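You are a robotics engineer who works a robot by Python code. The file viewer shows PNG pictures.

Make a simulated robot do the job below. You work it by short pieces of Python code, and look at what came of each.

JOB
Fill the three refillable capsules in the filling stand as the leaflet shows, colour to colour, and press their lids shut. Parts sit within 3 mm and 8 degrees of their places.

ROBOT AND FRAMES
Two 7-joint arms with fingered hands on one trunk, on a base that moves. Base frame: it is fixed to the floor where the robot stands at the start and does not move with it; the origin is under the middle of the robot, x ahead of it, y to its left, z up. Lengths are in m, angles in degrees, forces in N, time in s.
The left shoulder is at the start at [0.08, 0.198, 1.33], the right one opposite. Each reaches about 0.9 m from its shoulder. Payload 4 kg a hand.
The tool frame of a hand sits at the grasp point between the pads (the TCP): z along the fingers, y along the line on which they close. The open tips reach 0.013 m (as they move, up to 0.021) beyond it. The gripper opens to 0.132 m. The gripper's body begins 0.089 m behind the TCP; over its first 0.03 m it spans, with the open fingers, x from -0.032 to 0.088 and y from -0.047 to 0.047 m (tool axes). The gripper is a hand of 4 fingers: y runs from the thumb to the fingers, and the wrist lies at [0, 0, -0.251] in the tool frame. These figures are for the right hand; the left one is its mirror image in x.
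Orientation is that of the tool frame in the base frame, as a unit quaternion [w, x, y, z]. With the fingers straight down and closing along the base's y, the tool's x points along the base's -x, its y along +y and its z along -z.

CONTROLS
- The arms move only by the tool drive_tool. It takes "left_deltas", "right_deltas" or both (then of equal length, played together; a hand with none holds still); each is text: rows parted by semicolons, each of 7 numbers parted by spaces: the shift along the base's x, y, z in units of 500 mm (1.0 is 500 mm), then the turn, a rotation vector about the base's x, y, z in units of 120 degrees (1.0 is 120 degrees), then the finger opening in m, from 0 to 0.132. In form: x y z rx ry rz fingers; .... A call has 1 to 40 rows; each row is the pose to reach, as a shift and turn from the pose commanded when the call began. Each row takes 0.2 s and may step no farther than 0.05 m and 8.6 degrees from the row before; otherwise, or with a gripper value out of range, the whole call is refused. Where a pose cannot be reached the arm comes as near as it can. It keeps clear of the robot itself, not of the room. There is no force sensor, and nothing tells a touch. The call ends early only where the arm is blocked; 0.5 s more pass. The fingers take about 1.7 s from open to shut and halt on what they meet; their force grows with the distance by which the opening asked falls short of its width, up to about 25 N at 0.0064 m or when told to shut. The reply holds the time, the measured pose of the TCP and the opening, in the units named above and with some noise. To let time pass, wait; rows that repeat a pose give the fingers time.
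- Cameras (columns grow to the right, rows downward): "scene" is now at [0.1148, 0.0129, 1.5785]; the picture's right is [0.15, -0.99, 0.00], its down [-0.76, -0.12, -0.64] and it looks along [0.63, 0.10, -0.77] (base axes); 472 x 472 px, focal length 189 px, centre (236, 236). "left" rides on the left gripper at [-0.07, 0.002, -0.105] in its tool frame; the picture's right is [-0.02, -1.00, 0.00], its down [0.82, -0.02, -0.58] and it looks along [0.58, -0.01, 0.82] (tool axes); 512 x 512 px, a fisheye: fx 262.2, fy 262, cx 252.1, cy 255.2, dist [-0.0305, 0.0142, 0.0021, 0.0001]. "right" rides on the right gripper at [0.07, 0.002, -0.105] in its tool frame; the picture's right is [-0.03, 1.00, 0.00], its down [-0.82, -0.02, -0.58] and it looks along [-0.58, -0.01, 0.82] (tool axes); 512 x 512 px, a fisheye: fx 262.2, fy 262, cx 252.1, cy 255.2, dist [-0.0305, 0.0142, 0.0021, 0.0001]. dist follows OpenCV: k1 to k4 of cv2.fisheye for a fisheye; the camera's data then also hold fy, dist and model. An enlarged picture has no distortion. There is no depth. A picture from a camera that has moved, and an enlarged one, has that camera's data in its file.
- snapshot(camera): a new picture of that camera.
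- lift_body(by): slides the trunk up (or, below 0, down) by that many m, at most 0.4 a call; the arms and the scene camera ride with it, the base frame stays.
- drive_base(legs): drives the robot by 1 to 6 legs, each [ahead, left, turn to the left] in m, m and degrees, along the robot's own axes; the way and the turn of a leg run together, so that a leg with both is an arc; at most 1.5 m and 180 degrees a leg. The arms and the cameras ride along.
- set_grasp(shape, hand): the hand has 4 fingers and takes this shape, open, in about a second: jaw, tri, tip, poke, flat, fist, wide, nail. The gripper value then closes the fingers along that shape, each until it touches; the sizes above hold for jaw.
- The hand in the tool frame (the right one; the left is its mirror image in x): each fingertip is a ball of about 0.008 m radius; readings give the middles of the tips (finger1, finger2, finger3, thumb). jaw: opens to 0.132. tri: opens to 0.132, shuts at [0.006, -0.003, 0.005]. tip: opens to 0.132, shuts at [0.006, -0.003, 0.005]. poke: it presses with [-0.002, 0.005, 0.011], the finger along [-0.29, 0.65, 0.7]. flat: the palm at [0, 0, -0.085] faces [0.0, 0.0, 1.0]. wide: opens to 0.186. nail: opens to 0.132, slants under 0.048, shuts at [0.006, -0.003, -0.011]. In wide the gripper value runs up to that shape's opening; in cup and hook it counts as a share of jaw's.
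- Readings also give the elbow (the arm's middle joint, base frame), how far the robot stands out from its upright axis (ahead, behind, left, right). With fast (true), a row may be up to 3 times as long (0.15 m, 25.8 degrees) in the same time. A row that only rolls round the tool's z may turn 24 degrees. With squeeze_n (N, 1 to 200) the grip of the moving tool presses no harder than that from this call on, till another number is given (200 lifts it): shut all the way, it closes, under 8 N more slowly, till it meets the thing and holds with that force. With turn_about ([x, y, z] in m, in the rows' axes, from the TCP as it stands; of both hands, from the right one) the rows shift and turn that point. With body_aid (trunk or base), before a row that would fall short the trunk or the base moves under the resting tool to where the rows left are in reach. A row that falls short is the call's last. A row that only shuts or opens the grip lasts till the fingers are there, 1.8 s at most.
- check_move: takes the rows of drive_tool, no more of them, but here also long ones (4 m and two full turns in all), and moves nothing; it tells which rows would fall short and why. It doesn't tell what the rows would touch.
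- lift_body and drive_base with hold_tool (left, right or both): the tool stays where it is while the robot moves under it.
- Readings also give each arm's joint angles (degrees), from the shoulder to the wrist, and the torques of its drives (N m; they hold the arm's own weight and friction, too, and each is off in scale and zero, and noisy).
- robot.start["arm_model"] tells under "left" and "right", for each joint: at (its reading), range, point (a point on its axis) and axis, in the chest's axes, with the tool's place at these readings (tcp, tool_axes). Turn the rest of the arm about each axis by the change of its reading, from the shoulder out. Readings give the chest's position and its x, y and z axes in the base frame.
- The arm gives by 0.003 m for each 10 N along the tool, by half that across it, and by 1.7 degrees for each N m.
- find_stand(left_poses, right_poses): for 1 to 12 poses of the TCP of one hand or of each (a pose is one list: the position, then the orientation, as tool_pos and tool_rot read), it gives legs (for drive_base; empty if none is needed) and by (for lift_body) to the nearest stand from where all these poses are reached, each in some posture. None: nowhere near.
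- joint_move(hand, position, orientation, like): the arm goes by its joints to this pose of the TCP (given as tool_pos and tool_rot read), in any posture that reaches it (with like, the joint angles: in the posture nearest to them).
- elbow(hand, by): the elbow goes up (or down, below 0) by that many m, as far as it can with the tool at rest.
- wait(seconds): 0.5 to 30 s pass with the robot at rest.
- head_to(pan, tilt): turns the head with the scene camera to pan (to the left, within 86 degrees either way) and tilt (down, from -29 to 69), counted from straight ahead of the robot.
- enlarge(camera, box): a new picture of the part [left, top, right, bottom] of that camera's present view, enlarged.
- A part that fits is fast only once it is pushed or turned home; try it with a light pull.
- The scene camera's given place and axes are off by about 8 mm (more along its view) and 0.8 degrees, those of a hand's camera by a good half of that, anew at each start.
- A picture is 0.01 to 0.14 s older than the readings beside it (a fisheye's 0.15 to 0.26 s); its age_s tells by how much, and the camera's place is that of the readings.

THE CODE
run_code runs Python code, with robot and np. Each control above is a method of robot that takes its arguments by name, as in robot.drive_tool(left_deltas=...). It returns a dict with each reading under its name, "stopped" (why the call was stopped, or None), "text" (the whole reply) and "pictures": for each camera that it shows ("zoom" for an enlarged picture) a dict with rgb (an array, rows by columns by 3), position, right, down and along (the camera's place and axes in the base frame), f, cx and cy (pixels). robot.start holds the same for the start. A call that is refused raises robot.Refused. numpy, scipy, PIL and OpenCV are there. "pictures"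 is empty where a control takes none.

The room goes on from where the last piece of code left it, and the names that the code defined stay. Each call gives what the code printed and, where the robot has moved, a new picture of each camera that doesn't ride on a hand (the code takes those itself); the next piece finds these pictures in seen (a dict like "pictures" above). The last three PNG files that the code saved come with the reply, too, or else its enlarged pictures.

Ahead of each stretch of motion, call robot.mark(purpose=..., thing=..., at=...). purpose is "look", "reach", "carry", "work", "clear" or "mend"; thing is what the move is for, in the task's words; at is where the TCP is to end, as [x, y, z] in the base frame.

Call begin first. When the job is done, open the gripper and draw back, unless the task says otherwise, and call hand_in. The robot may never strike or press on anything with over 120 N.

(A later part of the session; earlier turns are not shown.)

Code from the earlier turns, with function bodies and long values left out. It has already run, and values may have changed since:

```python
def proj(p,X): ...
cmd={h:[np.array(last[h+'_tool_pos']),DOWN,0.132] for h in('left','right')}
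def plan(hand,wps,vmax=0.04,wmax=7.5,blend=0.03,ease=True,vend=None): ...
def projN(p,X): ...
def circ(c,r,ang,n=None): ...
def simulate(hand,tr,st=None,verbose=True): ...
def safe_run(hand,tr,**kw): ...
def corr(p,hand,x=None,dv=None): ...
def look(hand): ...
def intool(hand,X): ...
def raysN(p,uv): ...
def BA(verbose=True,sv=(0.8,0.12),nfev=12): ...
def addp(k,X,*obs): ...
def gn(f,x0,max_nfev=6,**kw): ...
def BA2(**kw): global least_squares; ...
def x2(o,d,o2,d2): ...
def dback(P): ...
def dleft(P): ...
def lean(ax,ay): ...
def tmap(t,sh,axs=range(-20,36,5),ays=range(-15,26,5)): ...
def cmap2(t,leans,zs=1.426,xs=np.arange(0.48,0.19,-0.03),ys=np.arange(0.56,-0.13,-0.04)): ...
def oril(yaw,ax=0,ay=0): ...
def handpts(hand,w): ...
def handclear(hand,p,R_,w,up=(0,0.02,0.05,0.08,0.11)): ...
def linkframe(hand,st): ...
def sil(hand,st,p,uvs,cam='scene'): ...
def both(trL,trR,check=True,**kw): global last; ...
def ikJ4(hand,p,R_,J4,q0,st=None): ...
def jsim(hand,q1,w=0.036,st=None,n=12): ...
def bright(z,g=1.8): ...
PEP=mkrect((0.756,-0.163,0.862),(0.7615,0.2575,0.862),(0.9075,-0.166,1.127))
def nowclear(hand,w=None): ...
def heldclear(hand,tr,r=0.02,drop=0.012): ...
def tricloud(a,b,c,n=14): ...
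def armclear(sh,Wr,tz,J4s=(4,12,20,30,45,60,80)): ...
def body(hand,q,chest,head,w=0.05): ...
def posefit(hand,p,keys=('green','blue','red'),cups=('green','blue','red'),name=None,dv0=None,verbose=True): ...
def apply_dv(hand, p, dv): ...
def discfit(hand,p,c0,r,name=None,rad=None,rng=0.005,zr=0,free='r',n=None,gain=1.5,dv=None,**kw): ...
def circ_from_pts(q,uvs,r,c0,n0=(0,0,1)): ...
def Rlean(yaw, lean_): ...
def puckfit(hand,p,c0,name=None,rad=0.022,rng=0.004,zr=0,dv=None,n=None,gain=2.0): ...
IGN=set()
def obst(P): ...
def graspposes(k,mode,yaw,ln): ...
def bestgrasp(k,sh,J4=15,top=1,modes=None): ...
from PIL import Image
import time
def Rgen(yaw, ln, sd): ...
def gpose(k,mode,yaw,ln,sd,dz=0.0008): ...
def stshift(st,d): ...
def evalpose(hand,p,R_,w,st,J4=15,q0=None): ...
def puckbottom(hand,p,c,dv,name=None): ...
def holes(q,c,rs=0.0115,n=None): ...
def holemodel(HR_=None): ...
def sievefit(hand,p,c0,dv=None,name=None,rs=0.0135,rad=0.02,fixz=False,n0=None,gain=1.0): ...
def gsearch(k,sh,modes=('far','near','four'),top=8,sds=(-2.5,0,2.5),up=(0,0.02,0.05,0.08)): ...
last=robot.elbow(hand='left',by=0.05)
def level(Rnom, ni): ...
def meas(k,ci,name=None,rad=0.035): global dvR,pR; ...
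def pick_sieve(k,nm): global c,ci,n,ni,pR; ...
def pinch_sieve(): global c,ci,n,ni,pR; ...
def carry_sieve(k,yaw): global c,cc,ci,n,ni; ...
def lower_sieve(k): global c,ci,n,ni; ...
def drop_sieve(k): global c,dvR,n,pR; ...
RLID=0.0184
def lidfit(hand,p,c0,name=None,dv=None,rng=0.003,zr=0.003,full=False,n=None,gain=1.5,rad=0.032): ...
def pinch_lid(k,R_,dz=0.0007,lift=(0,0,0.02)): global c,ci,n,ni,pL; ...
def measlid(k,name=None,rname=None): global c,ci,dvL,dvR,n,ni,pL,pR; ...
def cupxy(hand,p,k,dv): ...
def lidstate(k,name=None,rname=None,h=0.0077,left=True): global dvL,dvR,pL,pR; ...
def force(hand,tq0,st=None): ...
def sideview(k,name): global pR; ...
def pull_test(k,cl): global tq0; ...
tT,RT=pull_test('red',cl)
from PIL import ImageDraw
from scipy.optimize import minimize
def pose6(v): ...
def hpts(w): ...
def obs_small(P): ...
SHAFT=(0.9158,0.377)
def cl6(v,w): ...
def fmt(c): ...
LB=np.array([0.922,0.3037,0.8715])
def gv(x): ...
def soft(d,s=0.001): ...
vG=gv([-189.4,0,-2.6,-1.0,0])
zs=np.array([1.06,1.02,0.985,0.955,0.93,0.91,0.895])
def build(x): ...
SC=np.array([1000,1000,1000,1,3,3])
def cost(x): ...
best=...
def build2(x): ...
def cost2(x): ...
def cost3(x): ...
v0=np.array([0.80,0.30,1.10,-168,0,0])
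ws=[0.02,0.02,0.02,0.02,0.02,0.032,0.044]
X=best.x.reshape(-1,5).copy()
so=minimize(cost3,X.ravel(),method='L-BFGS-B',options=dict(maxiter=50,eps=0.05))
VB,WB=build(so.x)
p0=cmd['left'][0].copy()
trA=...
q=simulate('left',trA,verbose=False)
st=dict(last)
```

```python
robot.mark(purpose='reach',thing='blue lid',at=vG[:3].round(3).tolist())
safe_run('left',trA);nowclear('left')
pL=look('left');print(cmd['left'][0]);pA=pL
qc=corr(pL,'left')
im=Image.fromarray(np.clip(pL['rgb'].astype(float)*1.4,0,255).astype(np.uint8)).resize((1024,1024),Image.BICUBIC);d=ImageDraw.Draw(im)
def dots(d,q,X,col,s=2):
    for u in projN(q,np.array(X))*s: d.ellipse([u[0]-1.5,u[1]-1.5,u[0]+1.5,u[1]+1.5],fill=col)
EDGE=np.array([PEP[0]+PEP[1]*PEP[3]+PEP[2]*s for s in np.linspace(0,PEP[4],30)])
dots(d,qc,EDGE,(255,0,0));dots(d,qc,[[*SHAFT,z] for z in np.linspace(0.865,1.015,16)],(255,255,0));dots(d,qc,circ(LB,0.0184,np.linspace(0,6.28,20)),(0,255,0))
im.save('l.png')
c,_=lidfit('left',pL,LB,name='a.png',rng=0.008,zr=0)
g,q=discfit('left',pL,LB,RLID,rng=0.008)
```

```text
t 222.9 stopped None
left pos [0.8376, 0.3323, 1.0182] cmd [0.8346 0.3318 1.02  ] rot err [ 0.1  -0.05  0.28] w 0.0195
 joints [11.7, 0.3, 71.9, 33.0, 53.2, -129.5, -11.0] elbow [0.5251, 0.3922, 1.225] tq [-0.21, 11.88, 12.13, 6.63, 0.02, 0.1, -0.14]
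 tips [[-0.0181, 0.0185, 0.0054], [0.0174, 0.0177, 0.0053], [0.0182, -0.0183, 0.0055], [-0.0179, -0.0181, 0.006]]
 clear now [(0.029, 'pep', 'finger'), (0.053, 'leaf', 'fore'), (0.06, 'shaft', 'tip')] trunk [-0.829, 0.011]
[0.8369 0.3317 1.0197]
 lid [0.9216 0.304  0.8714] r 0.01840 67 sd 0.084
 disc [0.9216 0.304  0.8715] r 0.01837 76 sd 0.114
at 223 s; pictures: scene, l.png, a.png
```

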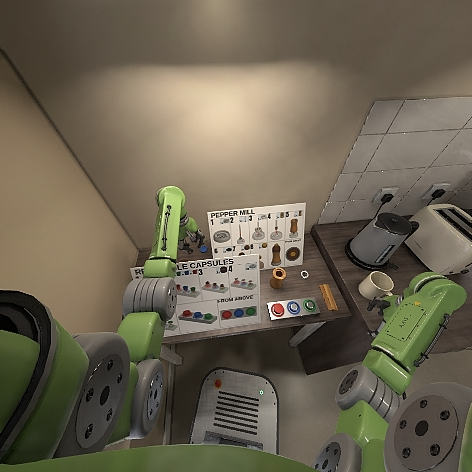

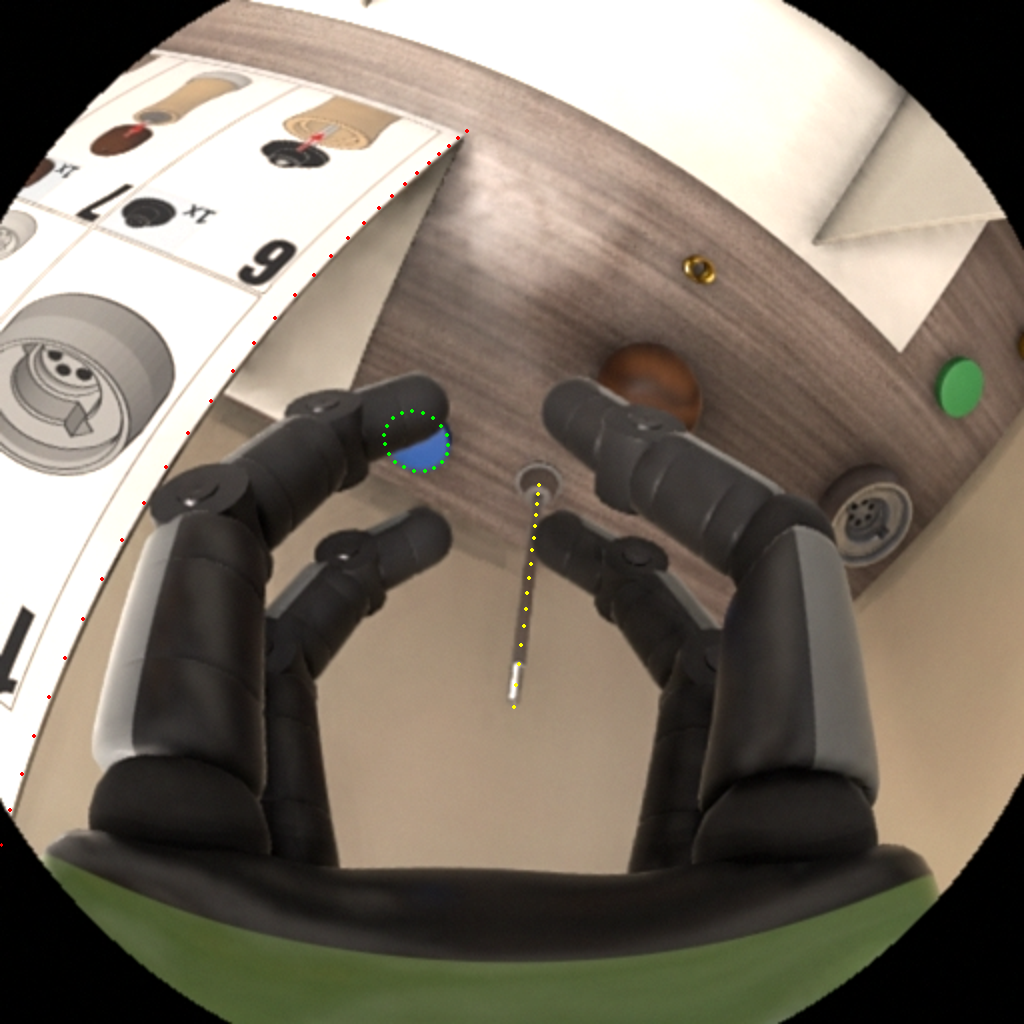

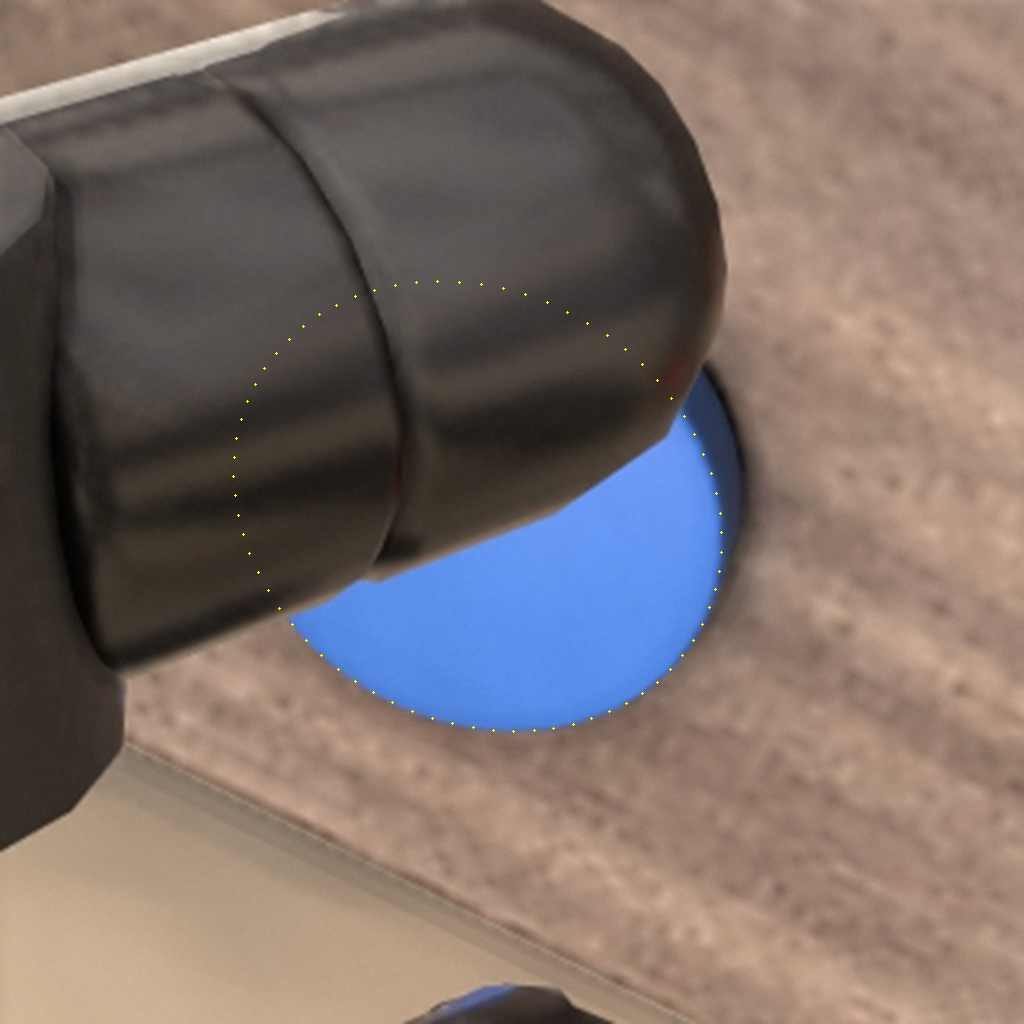

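```python
last=robot.elbow(hand='left',by=0.045);print(last['left_joint angles'],last['left_tool_pos']);nowclear('left')
def overlay(name,gain=1.5):
    global pL
    pL=look('left');qc=corr(pL,'left')
    im=Image.fromarray(np.clip(pL['rgb'].astype(float)*gain,0,255).astype(np.uint8)).resize((1024,1024),Image.BICUBIC);d=ImageDraw.Draw(im)
    dots(d,qc,EDGE,(255,0,0));dots(d,qc,[[*SHAFT,z] for z in np.linspace(0.865,1.015,16)],(255,255,0));dots(d,qc,circ(LB,0.0184,np.linspace(0,6.28,20)),(0,255,0));im.save(name)
pL=look('left');g,q=discfit('left',pL,LB,RLID,rng=0.004);off=np.r_[(g[0]-LB)[:2],0];print('off',off*1000)
cmd['left'][0]=cmd['left'][0]-off
tr=plan('left',[pose6(v)+(w_,) for v,w_ in zip(VB[3:6],WB[3:6])],vmax=0.018,blend=0.01)
simulate('left',tr);safe_run('left',tr);nowclear('left');overlay('l.png')
g,q=discfit('left',pL,LB,RLID,rng=0.004);print((g[0]-LB)*1000,cmd['left'][0])
```

```text
[11.7, -1.5, 80.7, 18.5, 45.9, -117.4, -19.1] [0.8376, 0.3321, 1.0187]
 clear now [(0.029, 'pep', 'finger'), (0.06, 'shaft', 'tip'), (0.063, 'leaf', 'cam')] trunk [-0.819, 0.021]
 disc [0.9215 0.3052 0.8715] r 0.01854 71 sd 0.102
off [-0.4936  1.5056  0.    ]
0 [0.8403 0.3318 1.0128] [  12.   -1.   79.   18.   45. -116.  -19.] 0.0 0.0 [(0.025, 'pep', 'finger'), (0.058, 'shaft', 'tip')]
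1 [0.8474 0.3327 0.9987] [  13.    1.   76.   18.   45. -113.  -19.] 0.0 0.0 [(0.018, 'pep', 'finger'), (0.052, 'shaft', 'tip')]
2 [0.8547 0.3325 0.9849] [  13.    3.   72.   18.   44. -109.  -19.] 0.0 0.0 [(0.017, 'pep', 'finger'), (0.046, 'shaft', 'tip')]
3 [0.8628 0.3277 0.9724] [  13.    7.   67.   17.   43. -107.  -21.] 0.0 0.0 [(0.017, 'pep', 'finger'), (0.04, 'shaft', 'finger')]
4 [0.8711 0.3218 0.9603] [  13.   10.   63.   16.   42. -104.  -22.] 0.0 0.0 [(0.02, 'pep', 'finger'), (0.034, 'shaft', 'finger')]
5 [0.8791 0.3141 0.9491] [  12.   14.   57.   15.   41. -102.  -24.] 0.0 0.0 [(0.021, 'pep', 'finger'), (0.027, 'shaft', 'finger')]
6 [0.8868 0.3049 0.9388] [  11.   19.   51.   14.   40. -100.  -28.] 0.0 0.0 [(0.018, 'pep', 'palm'), (0.02, 'shaft', 'finger')]
7 [0.8914 0.2993 0.9326] [ 10.  23.  47.  14.  39. -98. -30.] 0.0 0.0 [(0.015, 'pep', 'palm'), (0.018, 'shaft', 'finger')]
8 [0.8933 0.297  0.93  ] [ 10.  24.  46.  13.  39. -97. -31.] 0.0 0.0 [(0.013, 'pep', 'palm'), (0.017, 'shaft', 'finger')]
worst (0.013, 'pep', 'palm', 8)
t 226.1 stopped None
left pos [0.892, 0.2971, 0.9305] cmd [0.8933 0.297  0.93  ] rot err [ 0.08  0.38 -0.02] w 0.0195
 joints [10.1, 23.5, 47.1, 13.3, 39.8, -98.9, -29.9] elbow [0.594, 0.3802, 1.2487] tq [-0.51, 14.61, 11.97, 6.84, 0.09, 0.12, -0.12]
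 tips [[-0.0181, 0.0185, 0.0054], [0.0174, 0.0177, 0.0053], [0.0182, -0.0183, 0.0055], [-0.0179, -0.0181, 0.006]]
 clear now [(0.013, 'pep', 'palm'), (0.018, 'shaft', 'finger'), (0.025, 'leaf', 'elbow')] trunk [-0.838, 0.002]
 disc [0.9225 0.3029 0.8715] r 0.01840 115 sd 0.089
[ 0.5352 -0.8368  0.    ] [0.8928 0.2977 0.9311]
at 226 s; pictures: scene, l.png
```

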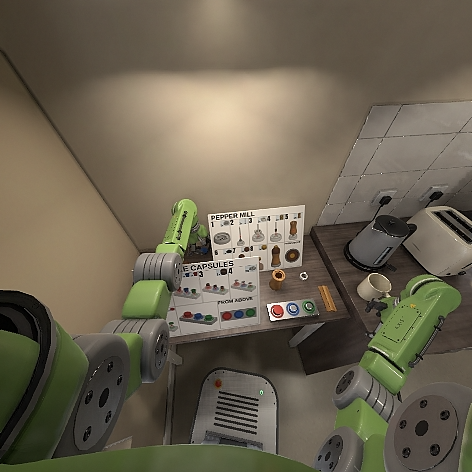

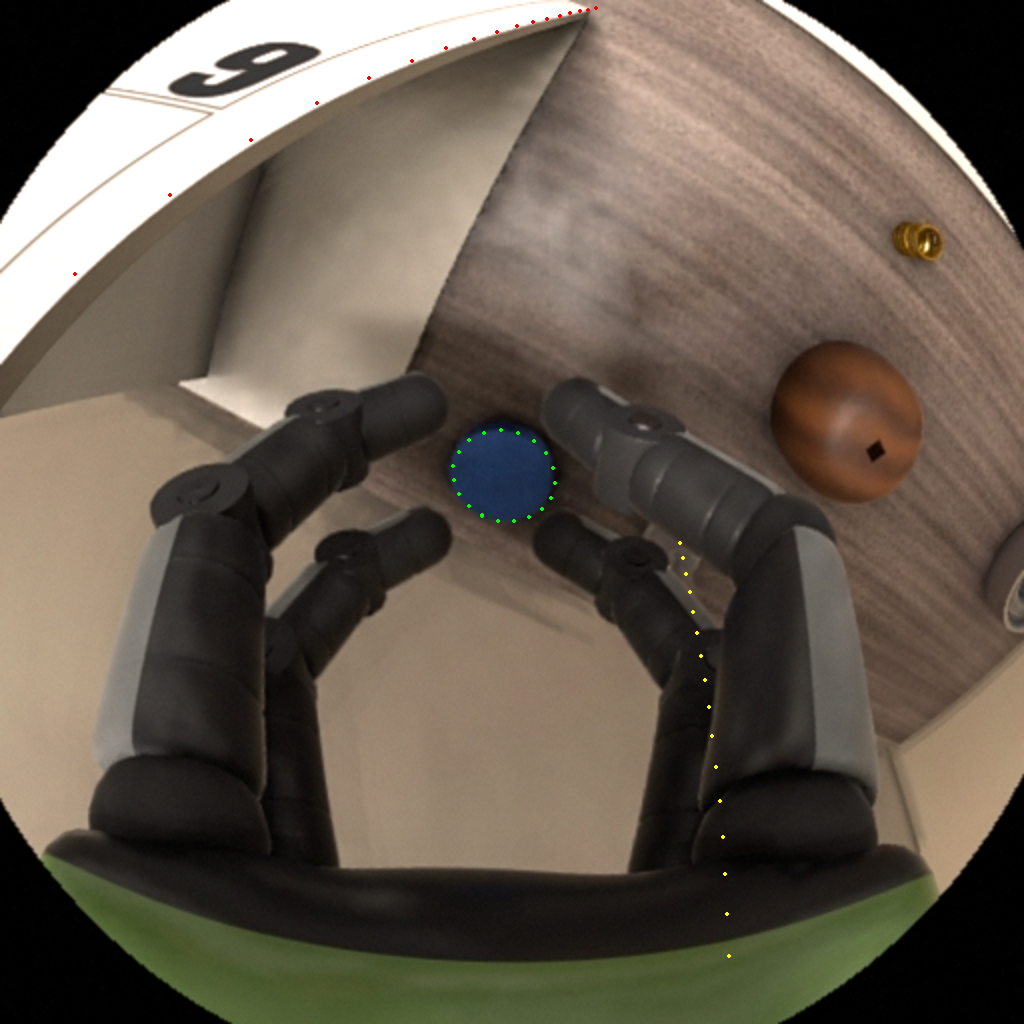

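```python
cmd['left'][0]=cmd['left'][0]-np.r_[(g[0]-LB)[:2],0]
tr=plan('left',[pose6(v)+(w_,) for v,w_ in zip(VB[6:8],WB[6:8])],vmax=0.012,wmax=5,blend=0.004)
simulate('left',tr);safe_run('left',tr);nowclear('left');overlay('l.png',2)
g,q=discfit('left',pL,LB,RLID,rng=0.004);print((g[0]-LB)*1000,cmd['left'][0])
def scenezoom(X,h,name):
    ps=robot.snapshot(camera='scene')['pictures']['scene'];uv=proj(ps,np.array(X))
    z=robot.enlarge(camera='scene',box=[int(uv[0]-h),int(uv[1]-h),int(uv[0]+h),int(uv[1]+h)])['pictures']['zoom']
    Image.fromarray(z['rgb'].astype(np.uint8)).resize((1024,1024),Image.BICUBIC).save(name)
scenezoom([0.9,0.3,1.03],40,'s.png')
```

```text
0 [0.8943 0.2967 0.9282] [ 10.  25.  45.  13.  39. -98. -32.] 0.0 0.0 [(0.013, 'pep', 'palm'), (0.015, 'shaft', 'finger')]
1 [0.8983 0.2932 0.9223] [  9.  29.  40.  13.  38. -97. -36.] 0.0 0.0 [(0.012, 'pep', 'palm'), (0.012, 'shaft', 'finger')]
2 [0.9023 0.2896 0.9165] [  9.  32.  35.  13.  37. -96. -41.] 0.0 0.0 [(0.012, 'shaft', 'finger'), (0.013, 'pep', 'palm')]
3 [0.9061 0.2868 0.9106] [  8.  36.  30.  13.  36. -94. -45.] 0.0 0.0 [(0.014, 'pep', 'palm'), (0.015, 'back', 'block')]
4 [0.9079 0.291  0.9051] [  8.  38.  27.  13.  34. -94. -50.] 0.0 0.0 [(0.012, 'pep', 'wrist'), (0.012, 'shaft', 'finger')]
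5 [0.9093 0.297  0.8996] [  8.  39.  24.  14.  33. -93. -54.] 0.0 0.0 [(0.009, 'shaft', 'finger'), (0.011, 'back', 'block')]
6 [0.9101 0.3006 0.8964] [  8.  40.  22.  14.  32. -92. -57.] 0.0 0.0 [(0.009, 'shaft', 'finger'), (0.01, 'back', 'block')]
7 [0.9105 0.3021 0.895 ] [  8.  41.  22.  14.  31. -92. -58.] 0.0 0.0 [(0.009, 'shaft', 'finger'), (0.01, 'back', 'block')]
worst (0.009, 'shaft', 'finger', 5)
t 228.6 stopped None
left pos [0.9122, 0.2998, 0.8935] cmd [0.9105 0.3021 0.895 ] rot err [-0.39  0.18 -0.04] w 0.042
 joints [8.5, 39.8, 23.5, 14.2, 32.3, -93.0, -57.5] elbow [0.6277, 0.3657, 1.2467] tq [-0.45, 16.64, 11.14, 6.4, 0.07, -0.07, -0.09]
 tips [[-0.0182, 0.0287, 0.0062], [0.0177, 0.0294, 0.0059], [0.0182, -0.03, 0.0054], [-0.0182, -0.0302, 0.0048]]
 clear now [(0.008, 'back', 'block'), (0.009, 'shaft', 'finger'), (0.011, 'pep', 'wrist')] trunk [-0.833, 0.007]
 disc [0.9219 0.3047 0.8715] r 0.01841 116 sd 0.123
[-0.0575  0.9871  0.    ] [0.9113 0.3017 0.8935]
at 229 s; pictures: scene, l.png, s.png
```

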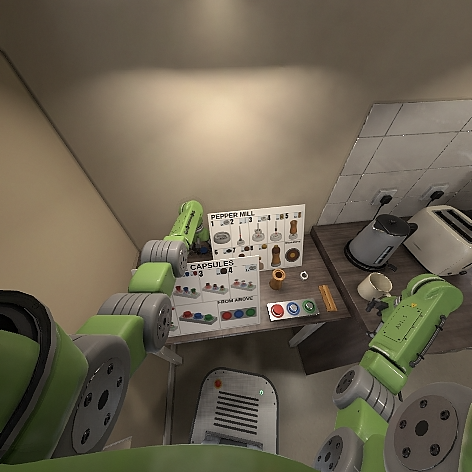

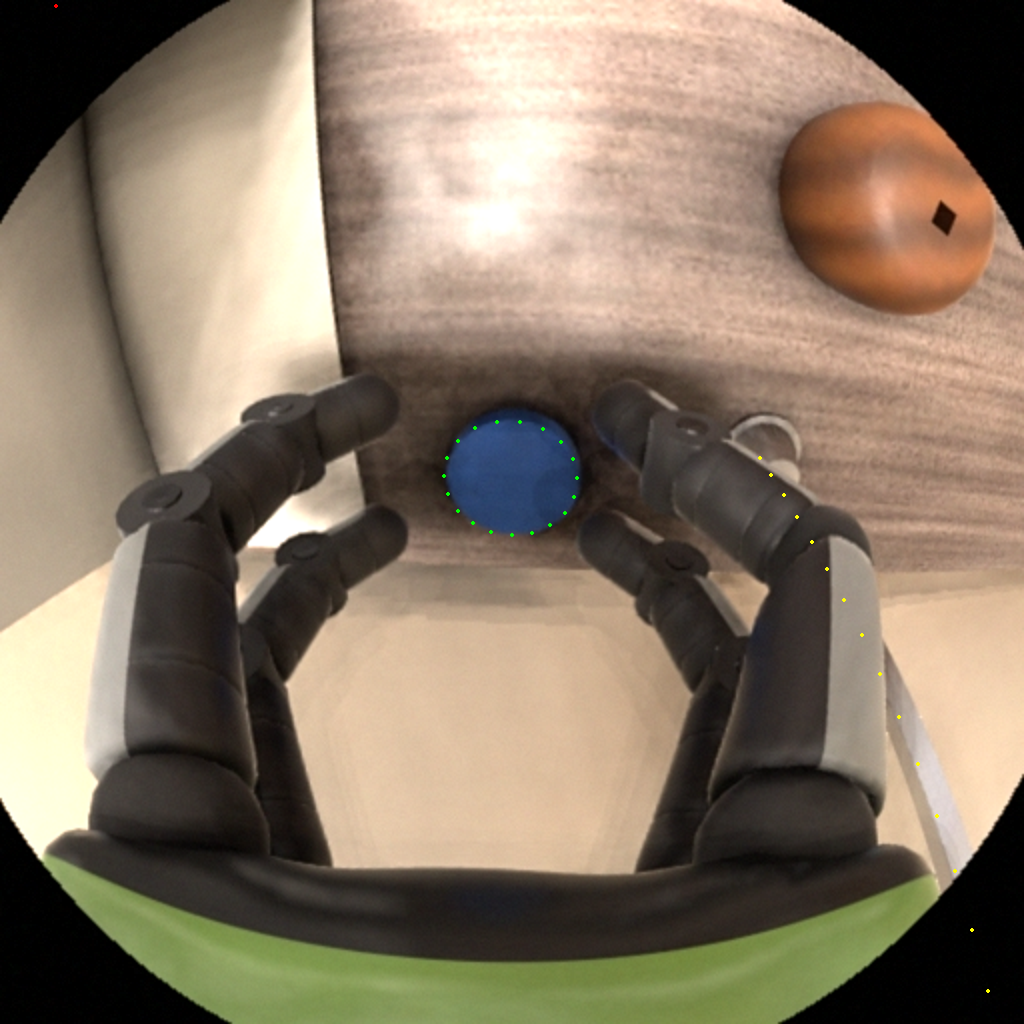

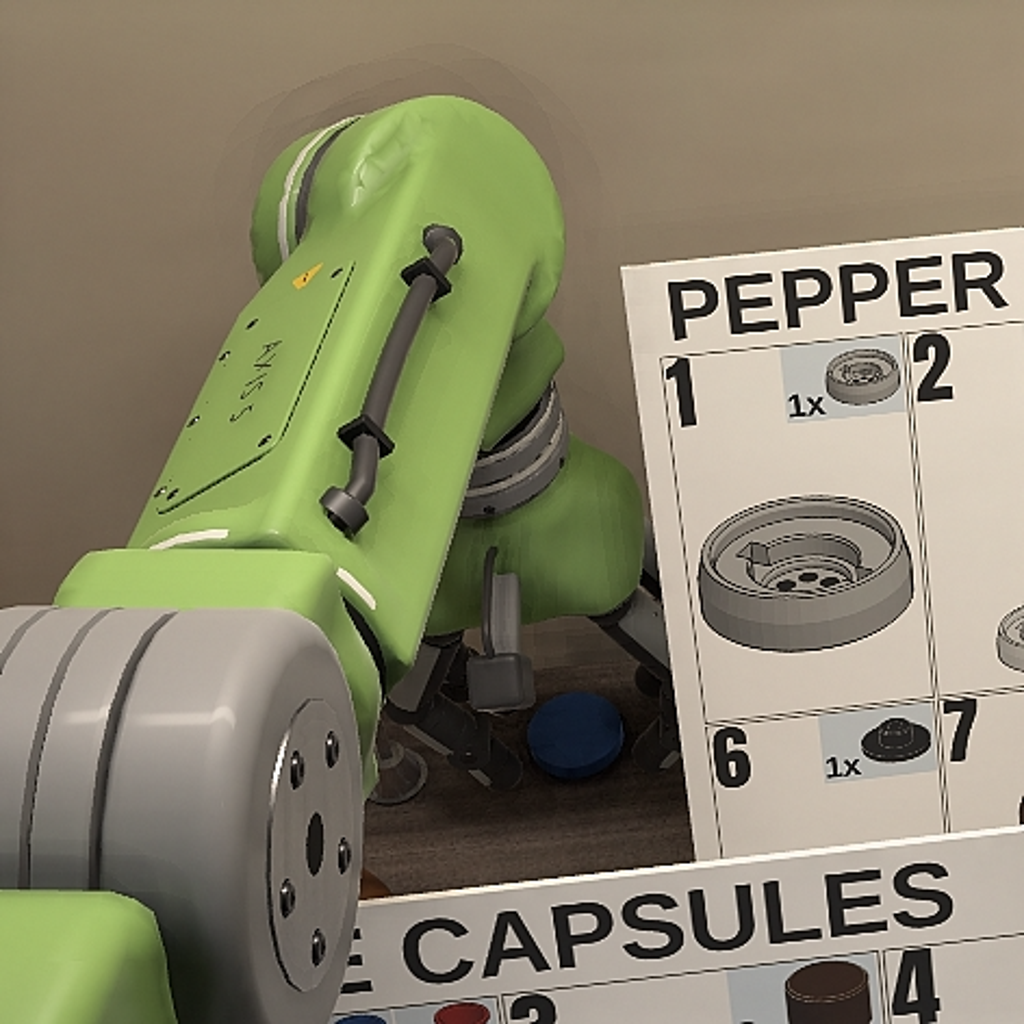

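```python
RLb=Rgen(-189.4,0.3,-1.0);c,_=lidfit('left',pL,g[0]);GL=np.array([0.018,-0.0003,0.005]);t=c-RLb.apply(GL);print(t,fmt(cl6(np.r_[t,-189.4,0.3,-1.0],0.044)[0]))
safe_run('left',plan('left',[(t+[0,0,0.0135],RLb,0.044)],vmax=0.004,wmax=3))
pL=look('left');c,_=lidfit('left',pL,c);ci=intool('left',c);print(ci)
if abs(ci[1])<0.0025:
    t=c-RLb.apply(GL)
    safe_run('left',plan('left',[(t+[0,0,0.007],RLb,0.044),(t,RLb,0.044)],vmax=0.006));nowclear('left')
    overlay('l.png',2);c,_=lidfit('left',pL,c,name='a.png',gain=2.5);ci=intool('left',c);print(ci,(ci-GL)*1000)
    scenezoom([0.9,0.3,1.03],40,'s.png')
```

```text
lid [0.9218 0.3047 0.8717] r 0.01840 115 sd 0.117
[0.904  0.3074 0.8768] [(np.float64(1.3), 'pep', 'wrist'), (np.float64(8.3), 'shaft', 'finger'), (np.float64(18.1), 'back', 'block')]
t 229.9 stopped None
left pos [0.9025, 0.3071, 0.8906] cmd [0.904  0.3074 0.8903] rot err [ 0.26 -0.29 -0.11] w 0.042
 joints [7.3, 33.9, 27.5, 19.5, 30.4, -97.0, -60.0] elbow [0.6116, 0.363, 1.2259] tq [-0.74, 16.59, 11.32, 6.24, -0.05, 0.01, -0.05]
 tips [[-0.0182, 0.0287, 0.0062], [0.0177, 0.0294, 0.0059], [0.0182, -0.03, 0.0054], [-0.0182, -0.0302, 0.0048]]
 lid [0.9224 0.3047 0.8717] r 0.01840 113 sd 0.117
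[ 0.0194 -0.0007  0.0199]
t 231.2 stopped None
left pos [0.905, 0.3061, 0.876] cmd [0.9047 0.3075 0.8768] rot err [ 0.16 -0.17 -0.11] w 0.042
 joints [7.4, 37.6, 21.9, 18.3, 28.7, -93.0, -61.7] elbow [0.6177, 0.3638, 1.2275] tq [-0.68, 16.11, 11.12, 6.48, 0.06, -0.12, -0.07]
 tips [[-0.0182, 0.0287, 0.0062], [0.0177, 0.0294, 0.0059], [0.0182, -0.03, 0.0054], [-0.0182, -0.0302, 0.0048]]
 clear now [(0.0, 'leaf', 'elbow'), (-0.0, 'pep', 'wrist'), (0.007, 'shaft', 'finger')] trunk [-0.828, 0.012]
 lid [0.9211 0.3054 0.8696] r 0.01840 116 sd 0.113
[ 0.017  -0.      0.0058] [-1.0229  0.2577  0.7501]
at 231 s; pictures: scene, l.png, a.png, s.png
```

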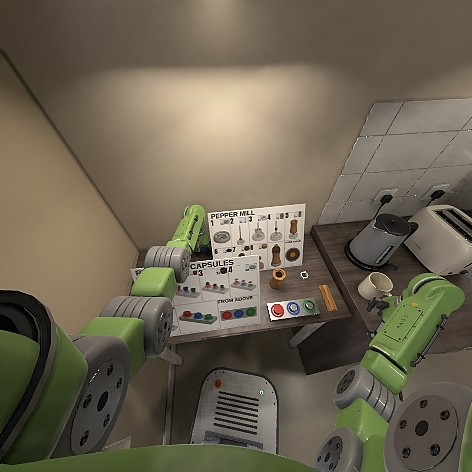

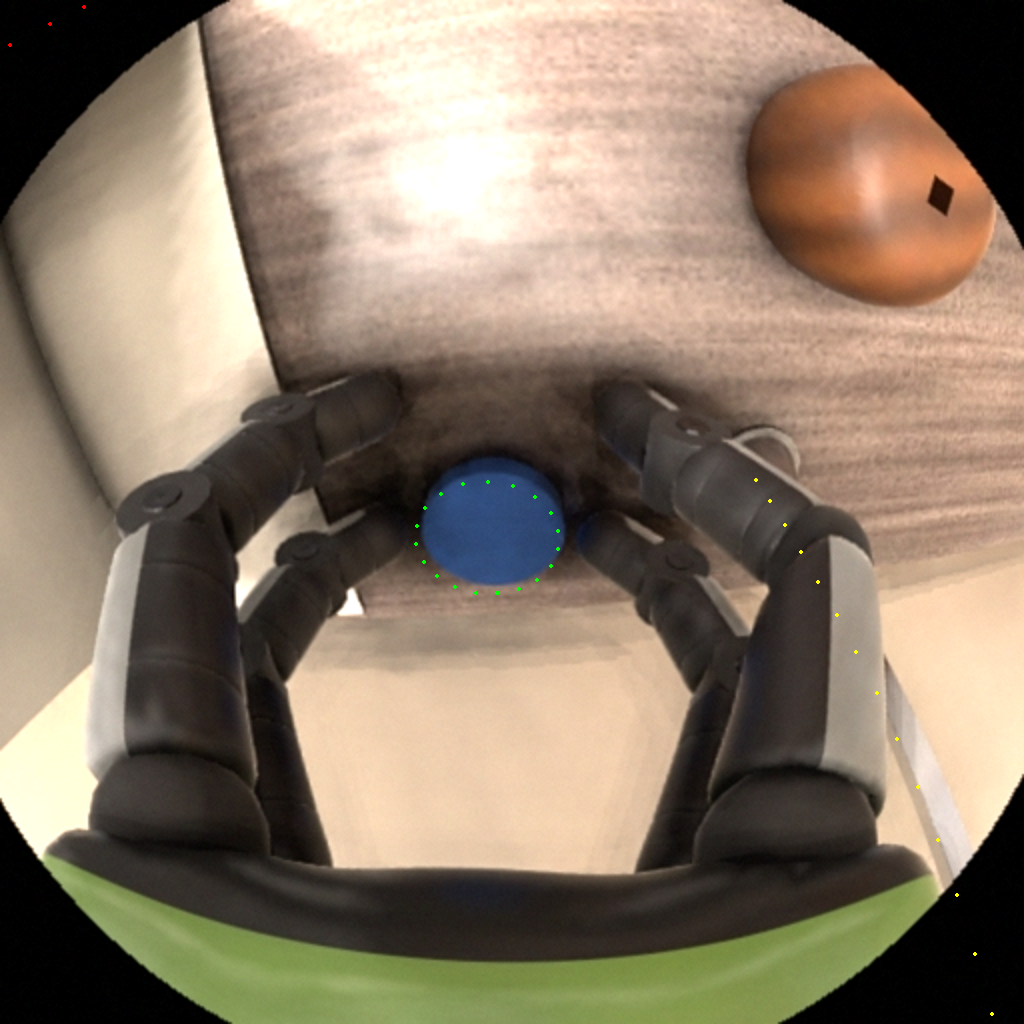

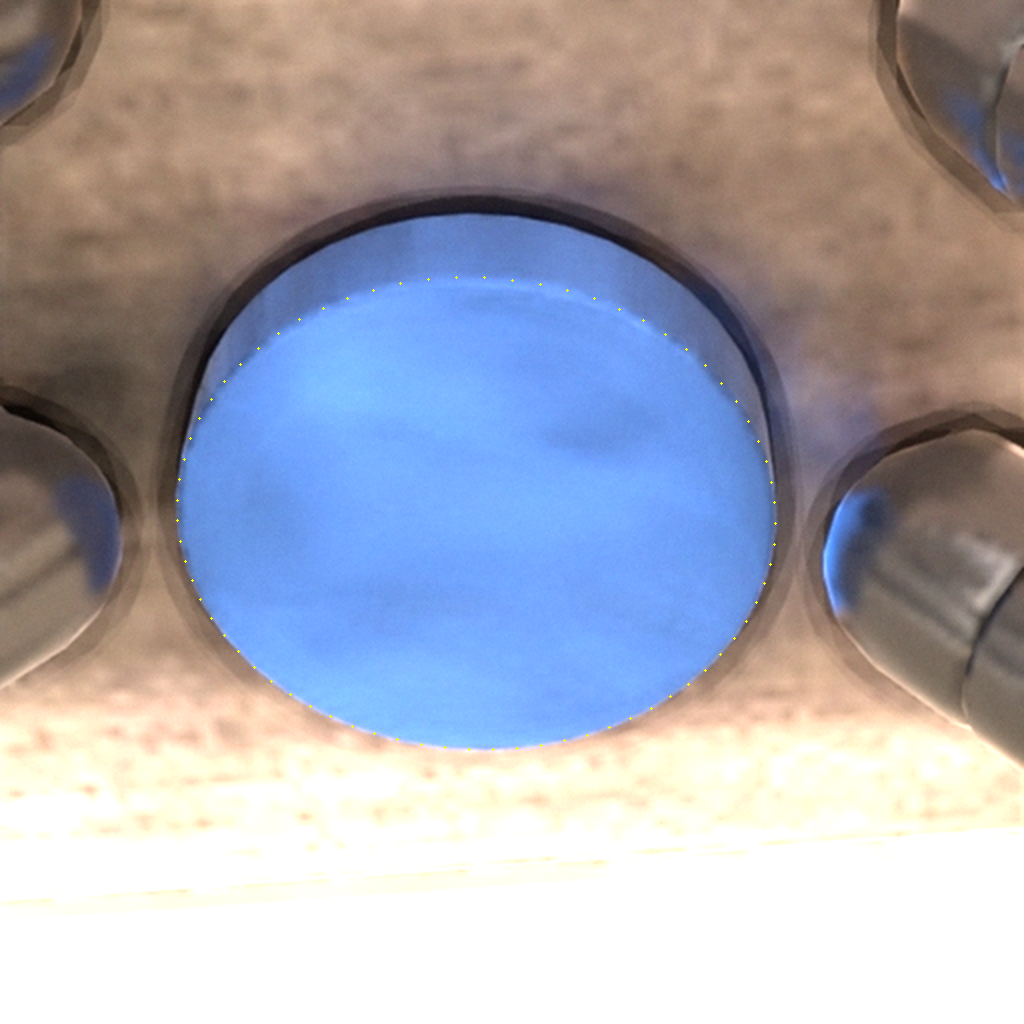

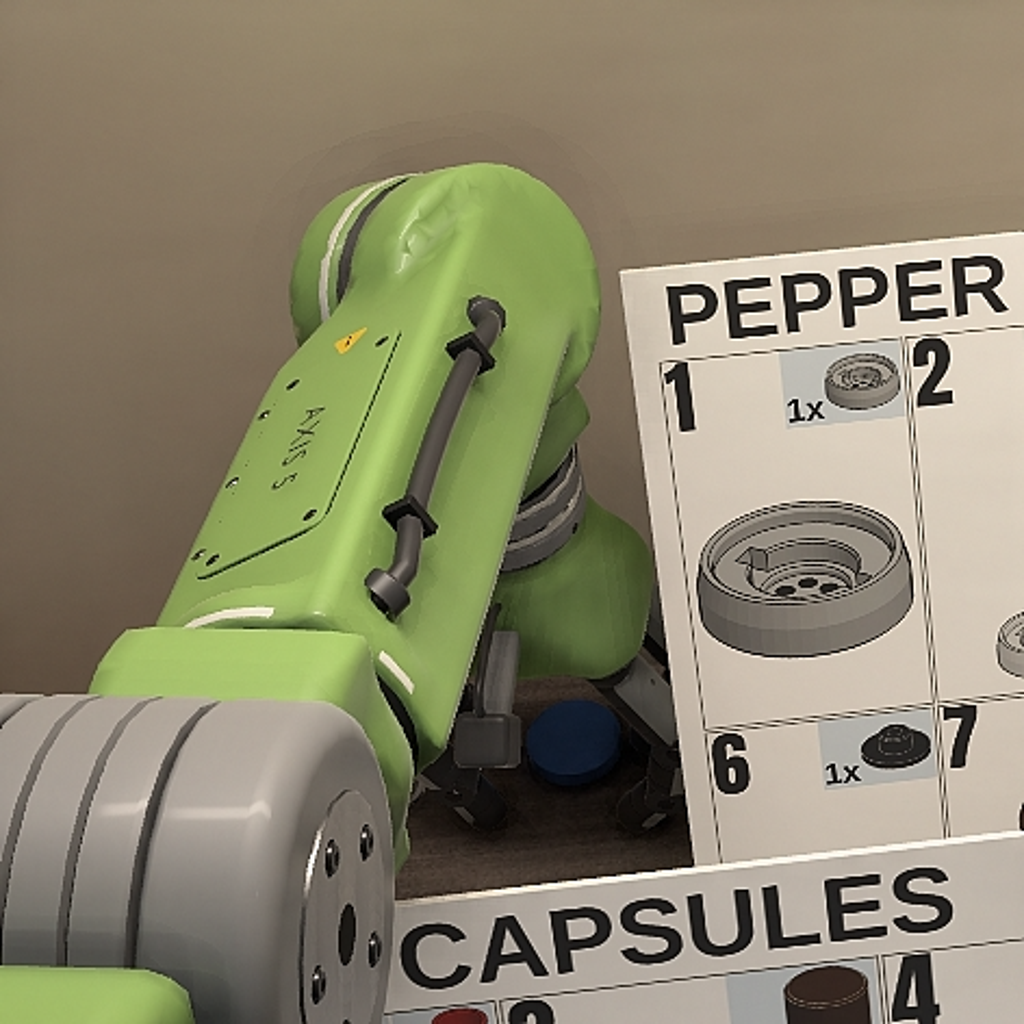

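```python
last=robot.elbow(hand='left',by=0.03);print(last['left_joint angles'],last['left_tool_pos'],last['left_joint torques'],last['left_elbow']);nowclear('left')
pL=look('left');c,_=lidfit('left',pL,c,name='a.png',gain=2.5);ci=intool('left',c);print(ci,(ci-GL)*1000)
scenezoom([0.9,0.3,1.03],40,'s.png')
```

```text
[7.3, 42.4, 21.8, 6.4, 25.1, -83.8, -65.5] [0.9046, 0.3058, 0.8758] [-0.27, 16.65, 11.17, 5.83, -0.05, 0.01, -0.15] [0.632, 0.3617, 1.2638]
 clear now [(-0.001, 'pep', 'wrist'), (0.008, 'shaft', 'finger'), (0.018, 'back', 'block')] trunk [-0.828, 0.012]
 lid [0.921  0.3055 0.87  ] r 0.01840 114 sd 0.114
[ 0.0172 -0.0004  0.0052] [-0.8149 -0.1471  0.1906]
at 232 s; pictures: scene, a.png, s.png
```

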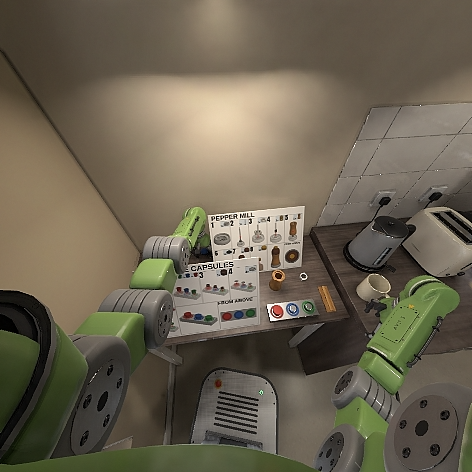

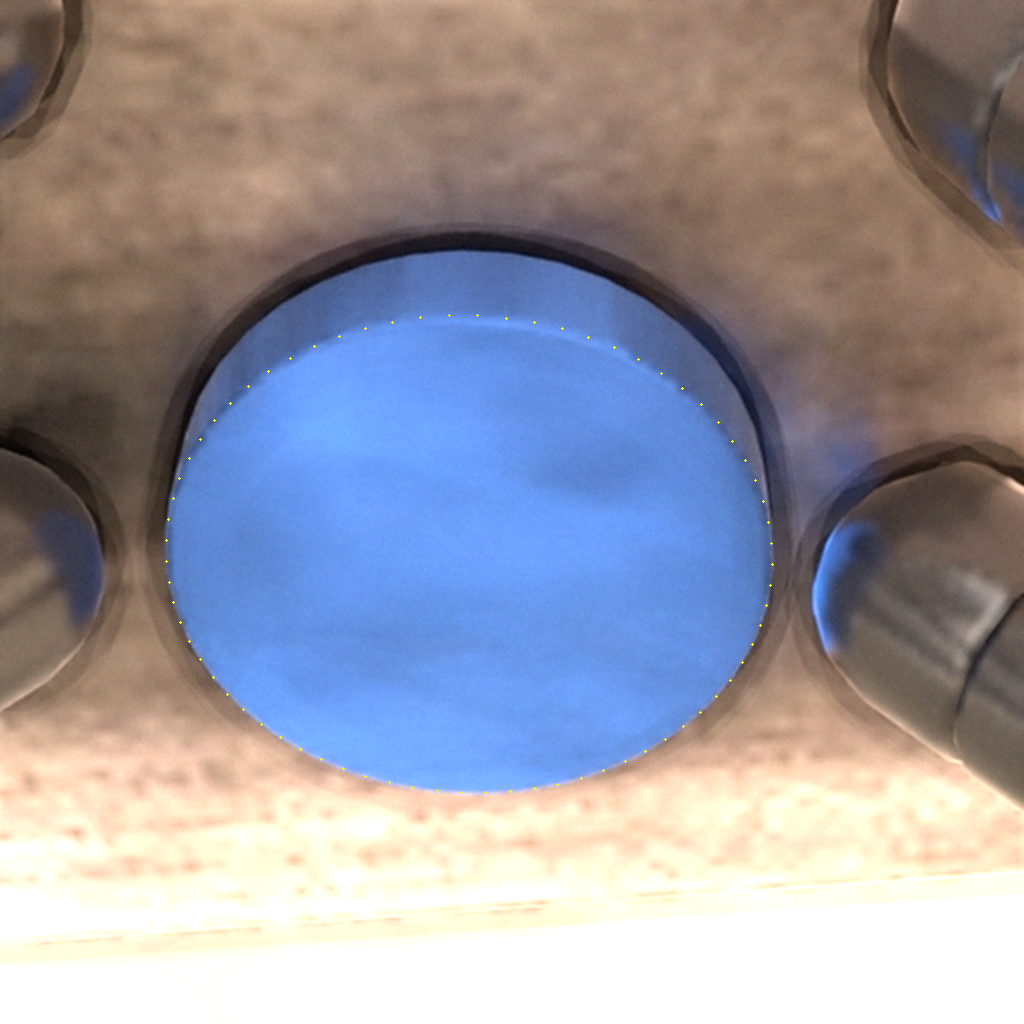

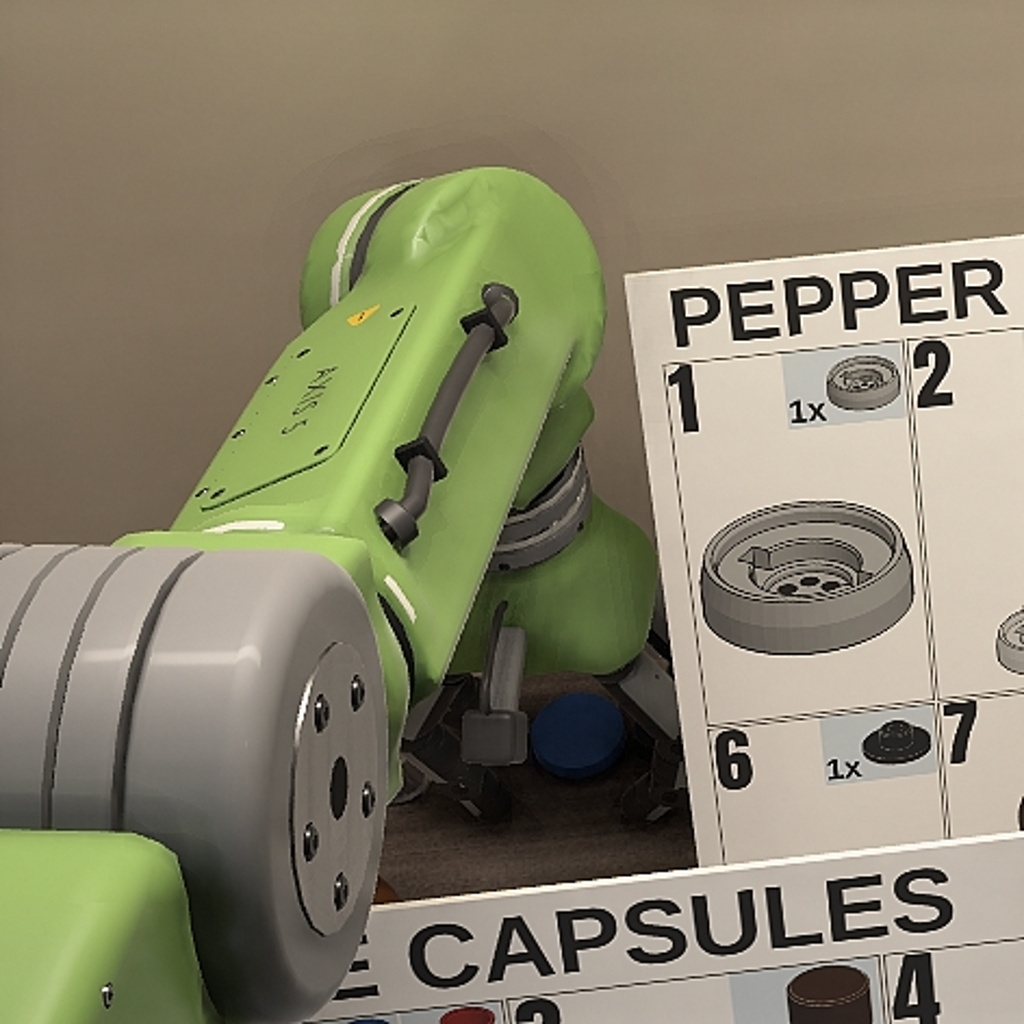

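```python
pinch_lid('blue',Rgen(-187,0.5,-3.2),dz=0.0003,lift=(0.002,-0.003,0.017))
scenezoom([0.9,0.3,1.03],40,'s.png')
```

```text
t 233.5 stopped None
left pos [0.9044, 0.3076, 0.875] cmd [0.9036 0.3082 0.8749] rot err [ 0.14 -0.05 -0.11] w 0.0295
 joints [7.3, 41.0, 23.0, 7.6, 25.5, -85.0, -65.0] elbow [0.6305, 0.3588, 1.2616] tq [-0.84, 15.93, 10.83, 5.6, 0.03, -0.18, -0.07]
 tips [[-0.0181, 0.0219, 0.0052], [0.0172, 0.0257, 0.0057], [0.0175, -0.0257, 0.0063], [-0.0181, -0.0227, 0.0058]]
  fit3 [0.9214 0.3052 0.8699] tilt [-0.15  0.41] 97 / 111 sd 0.111
[0.0179 0.     0.0058]
t 234.8 stopped None
left pos [0.9069, 0.3029, 0.8932] cmd [0.9057 0.3052 0.8927] rot err [-0.15  0.23  0.01] w 0.0294
 joints [8.2, 38.1, 25.1, 14.4, 31.4, -93.2, -60.6] elbow [0.6225, 0.3652, 1.2456] tq [-0.15, 16.52, 11.17, 6.28, 0.09, -0.14, -0.09]
 tips [[-0.0181, 0.0219, 0.0052], [0.0172, 0.0244, 0.0061], [0.0175, -0.0257, 0.0063], [-0.0181, -0.0227, 0.0058]]
 clear now [(0.009, 'pep', 'wrist'), (0.01, 'shaft', 'finger'), (0.014, 'back', 'block')] trunk [-0.837, 0.003]
  fit3 [0.9237 0.3023 0.8873] tilt [0.44 2.13] 80 / 97 sd 0.080
[0.0179 0.0001 0.0061]
at 235 s; pictures: scene, a.png, b.png, s.png
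```

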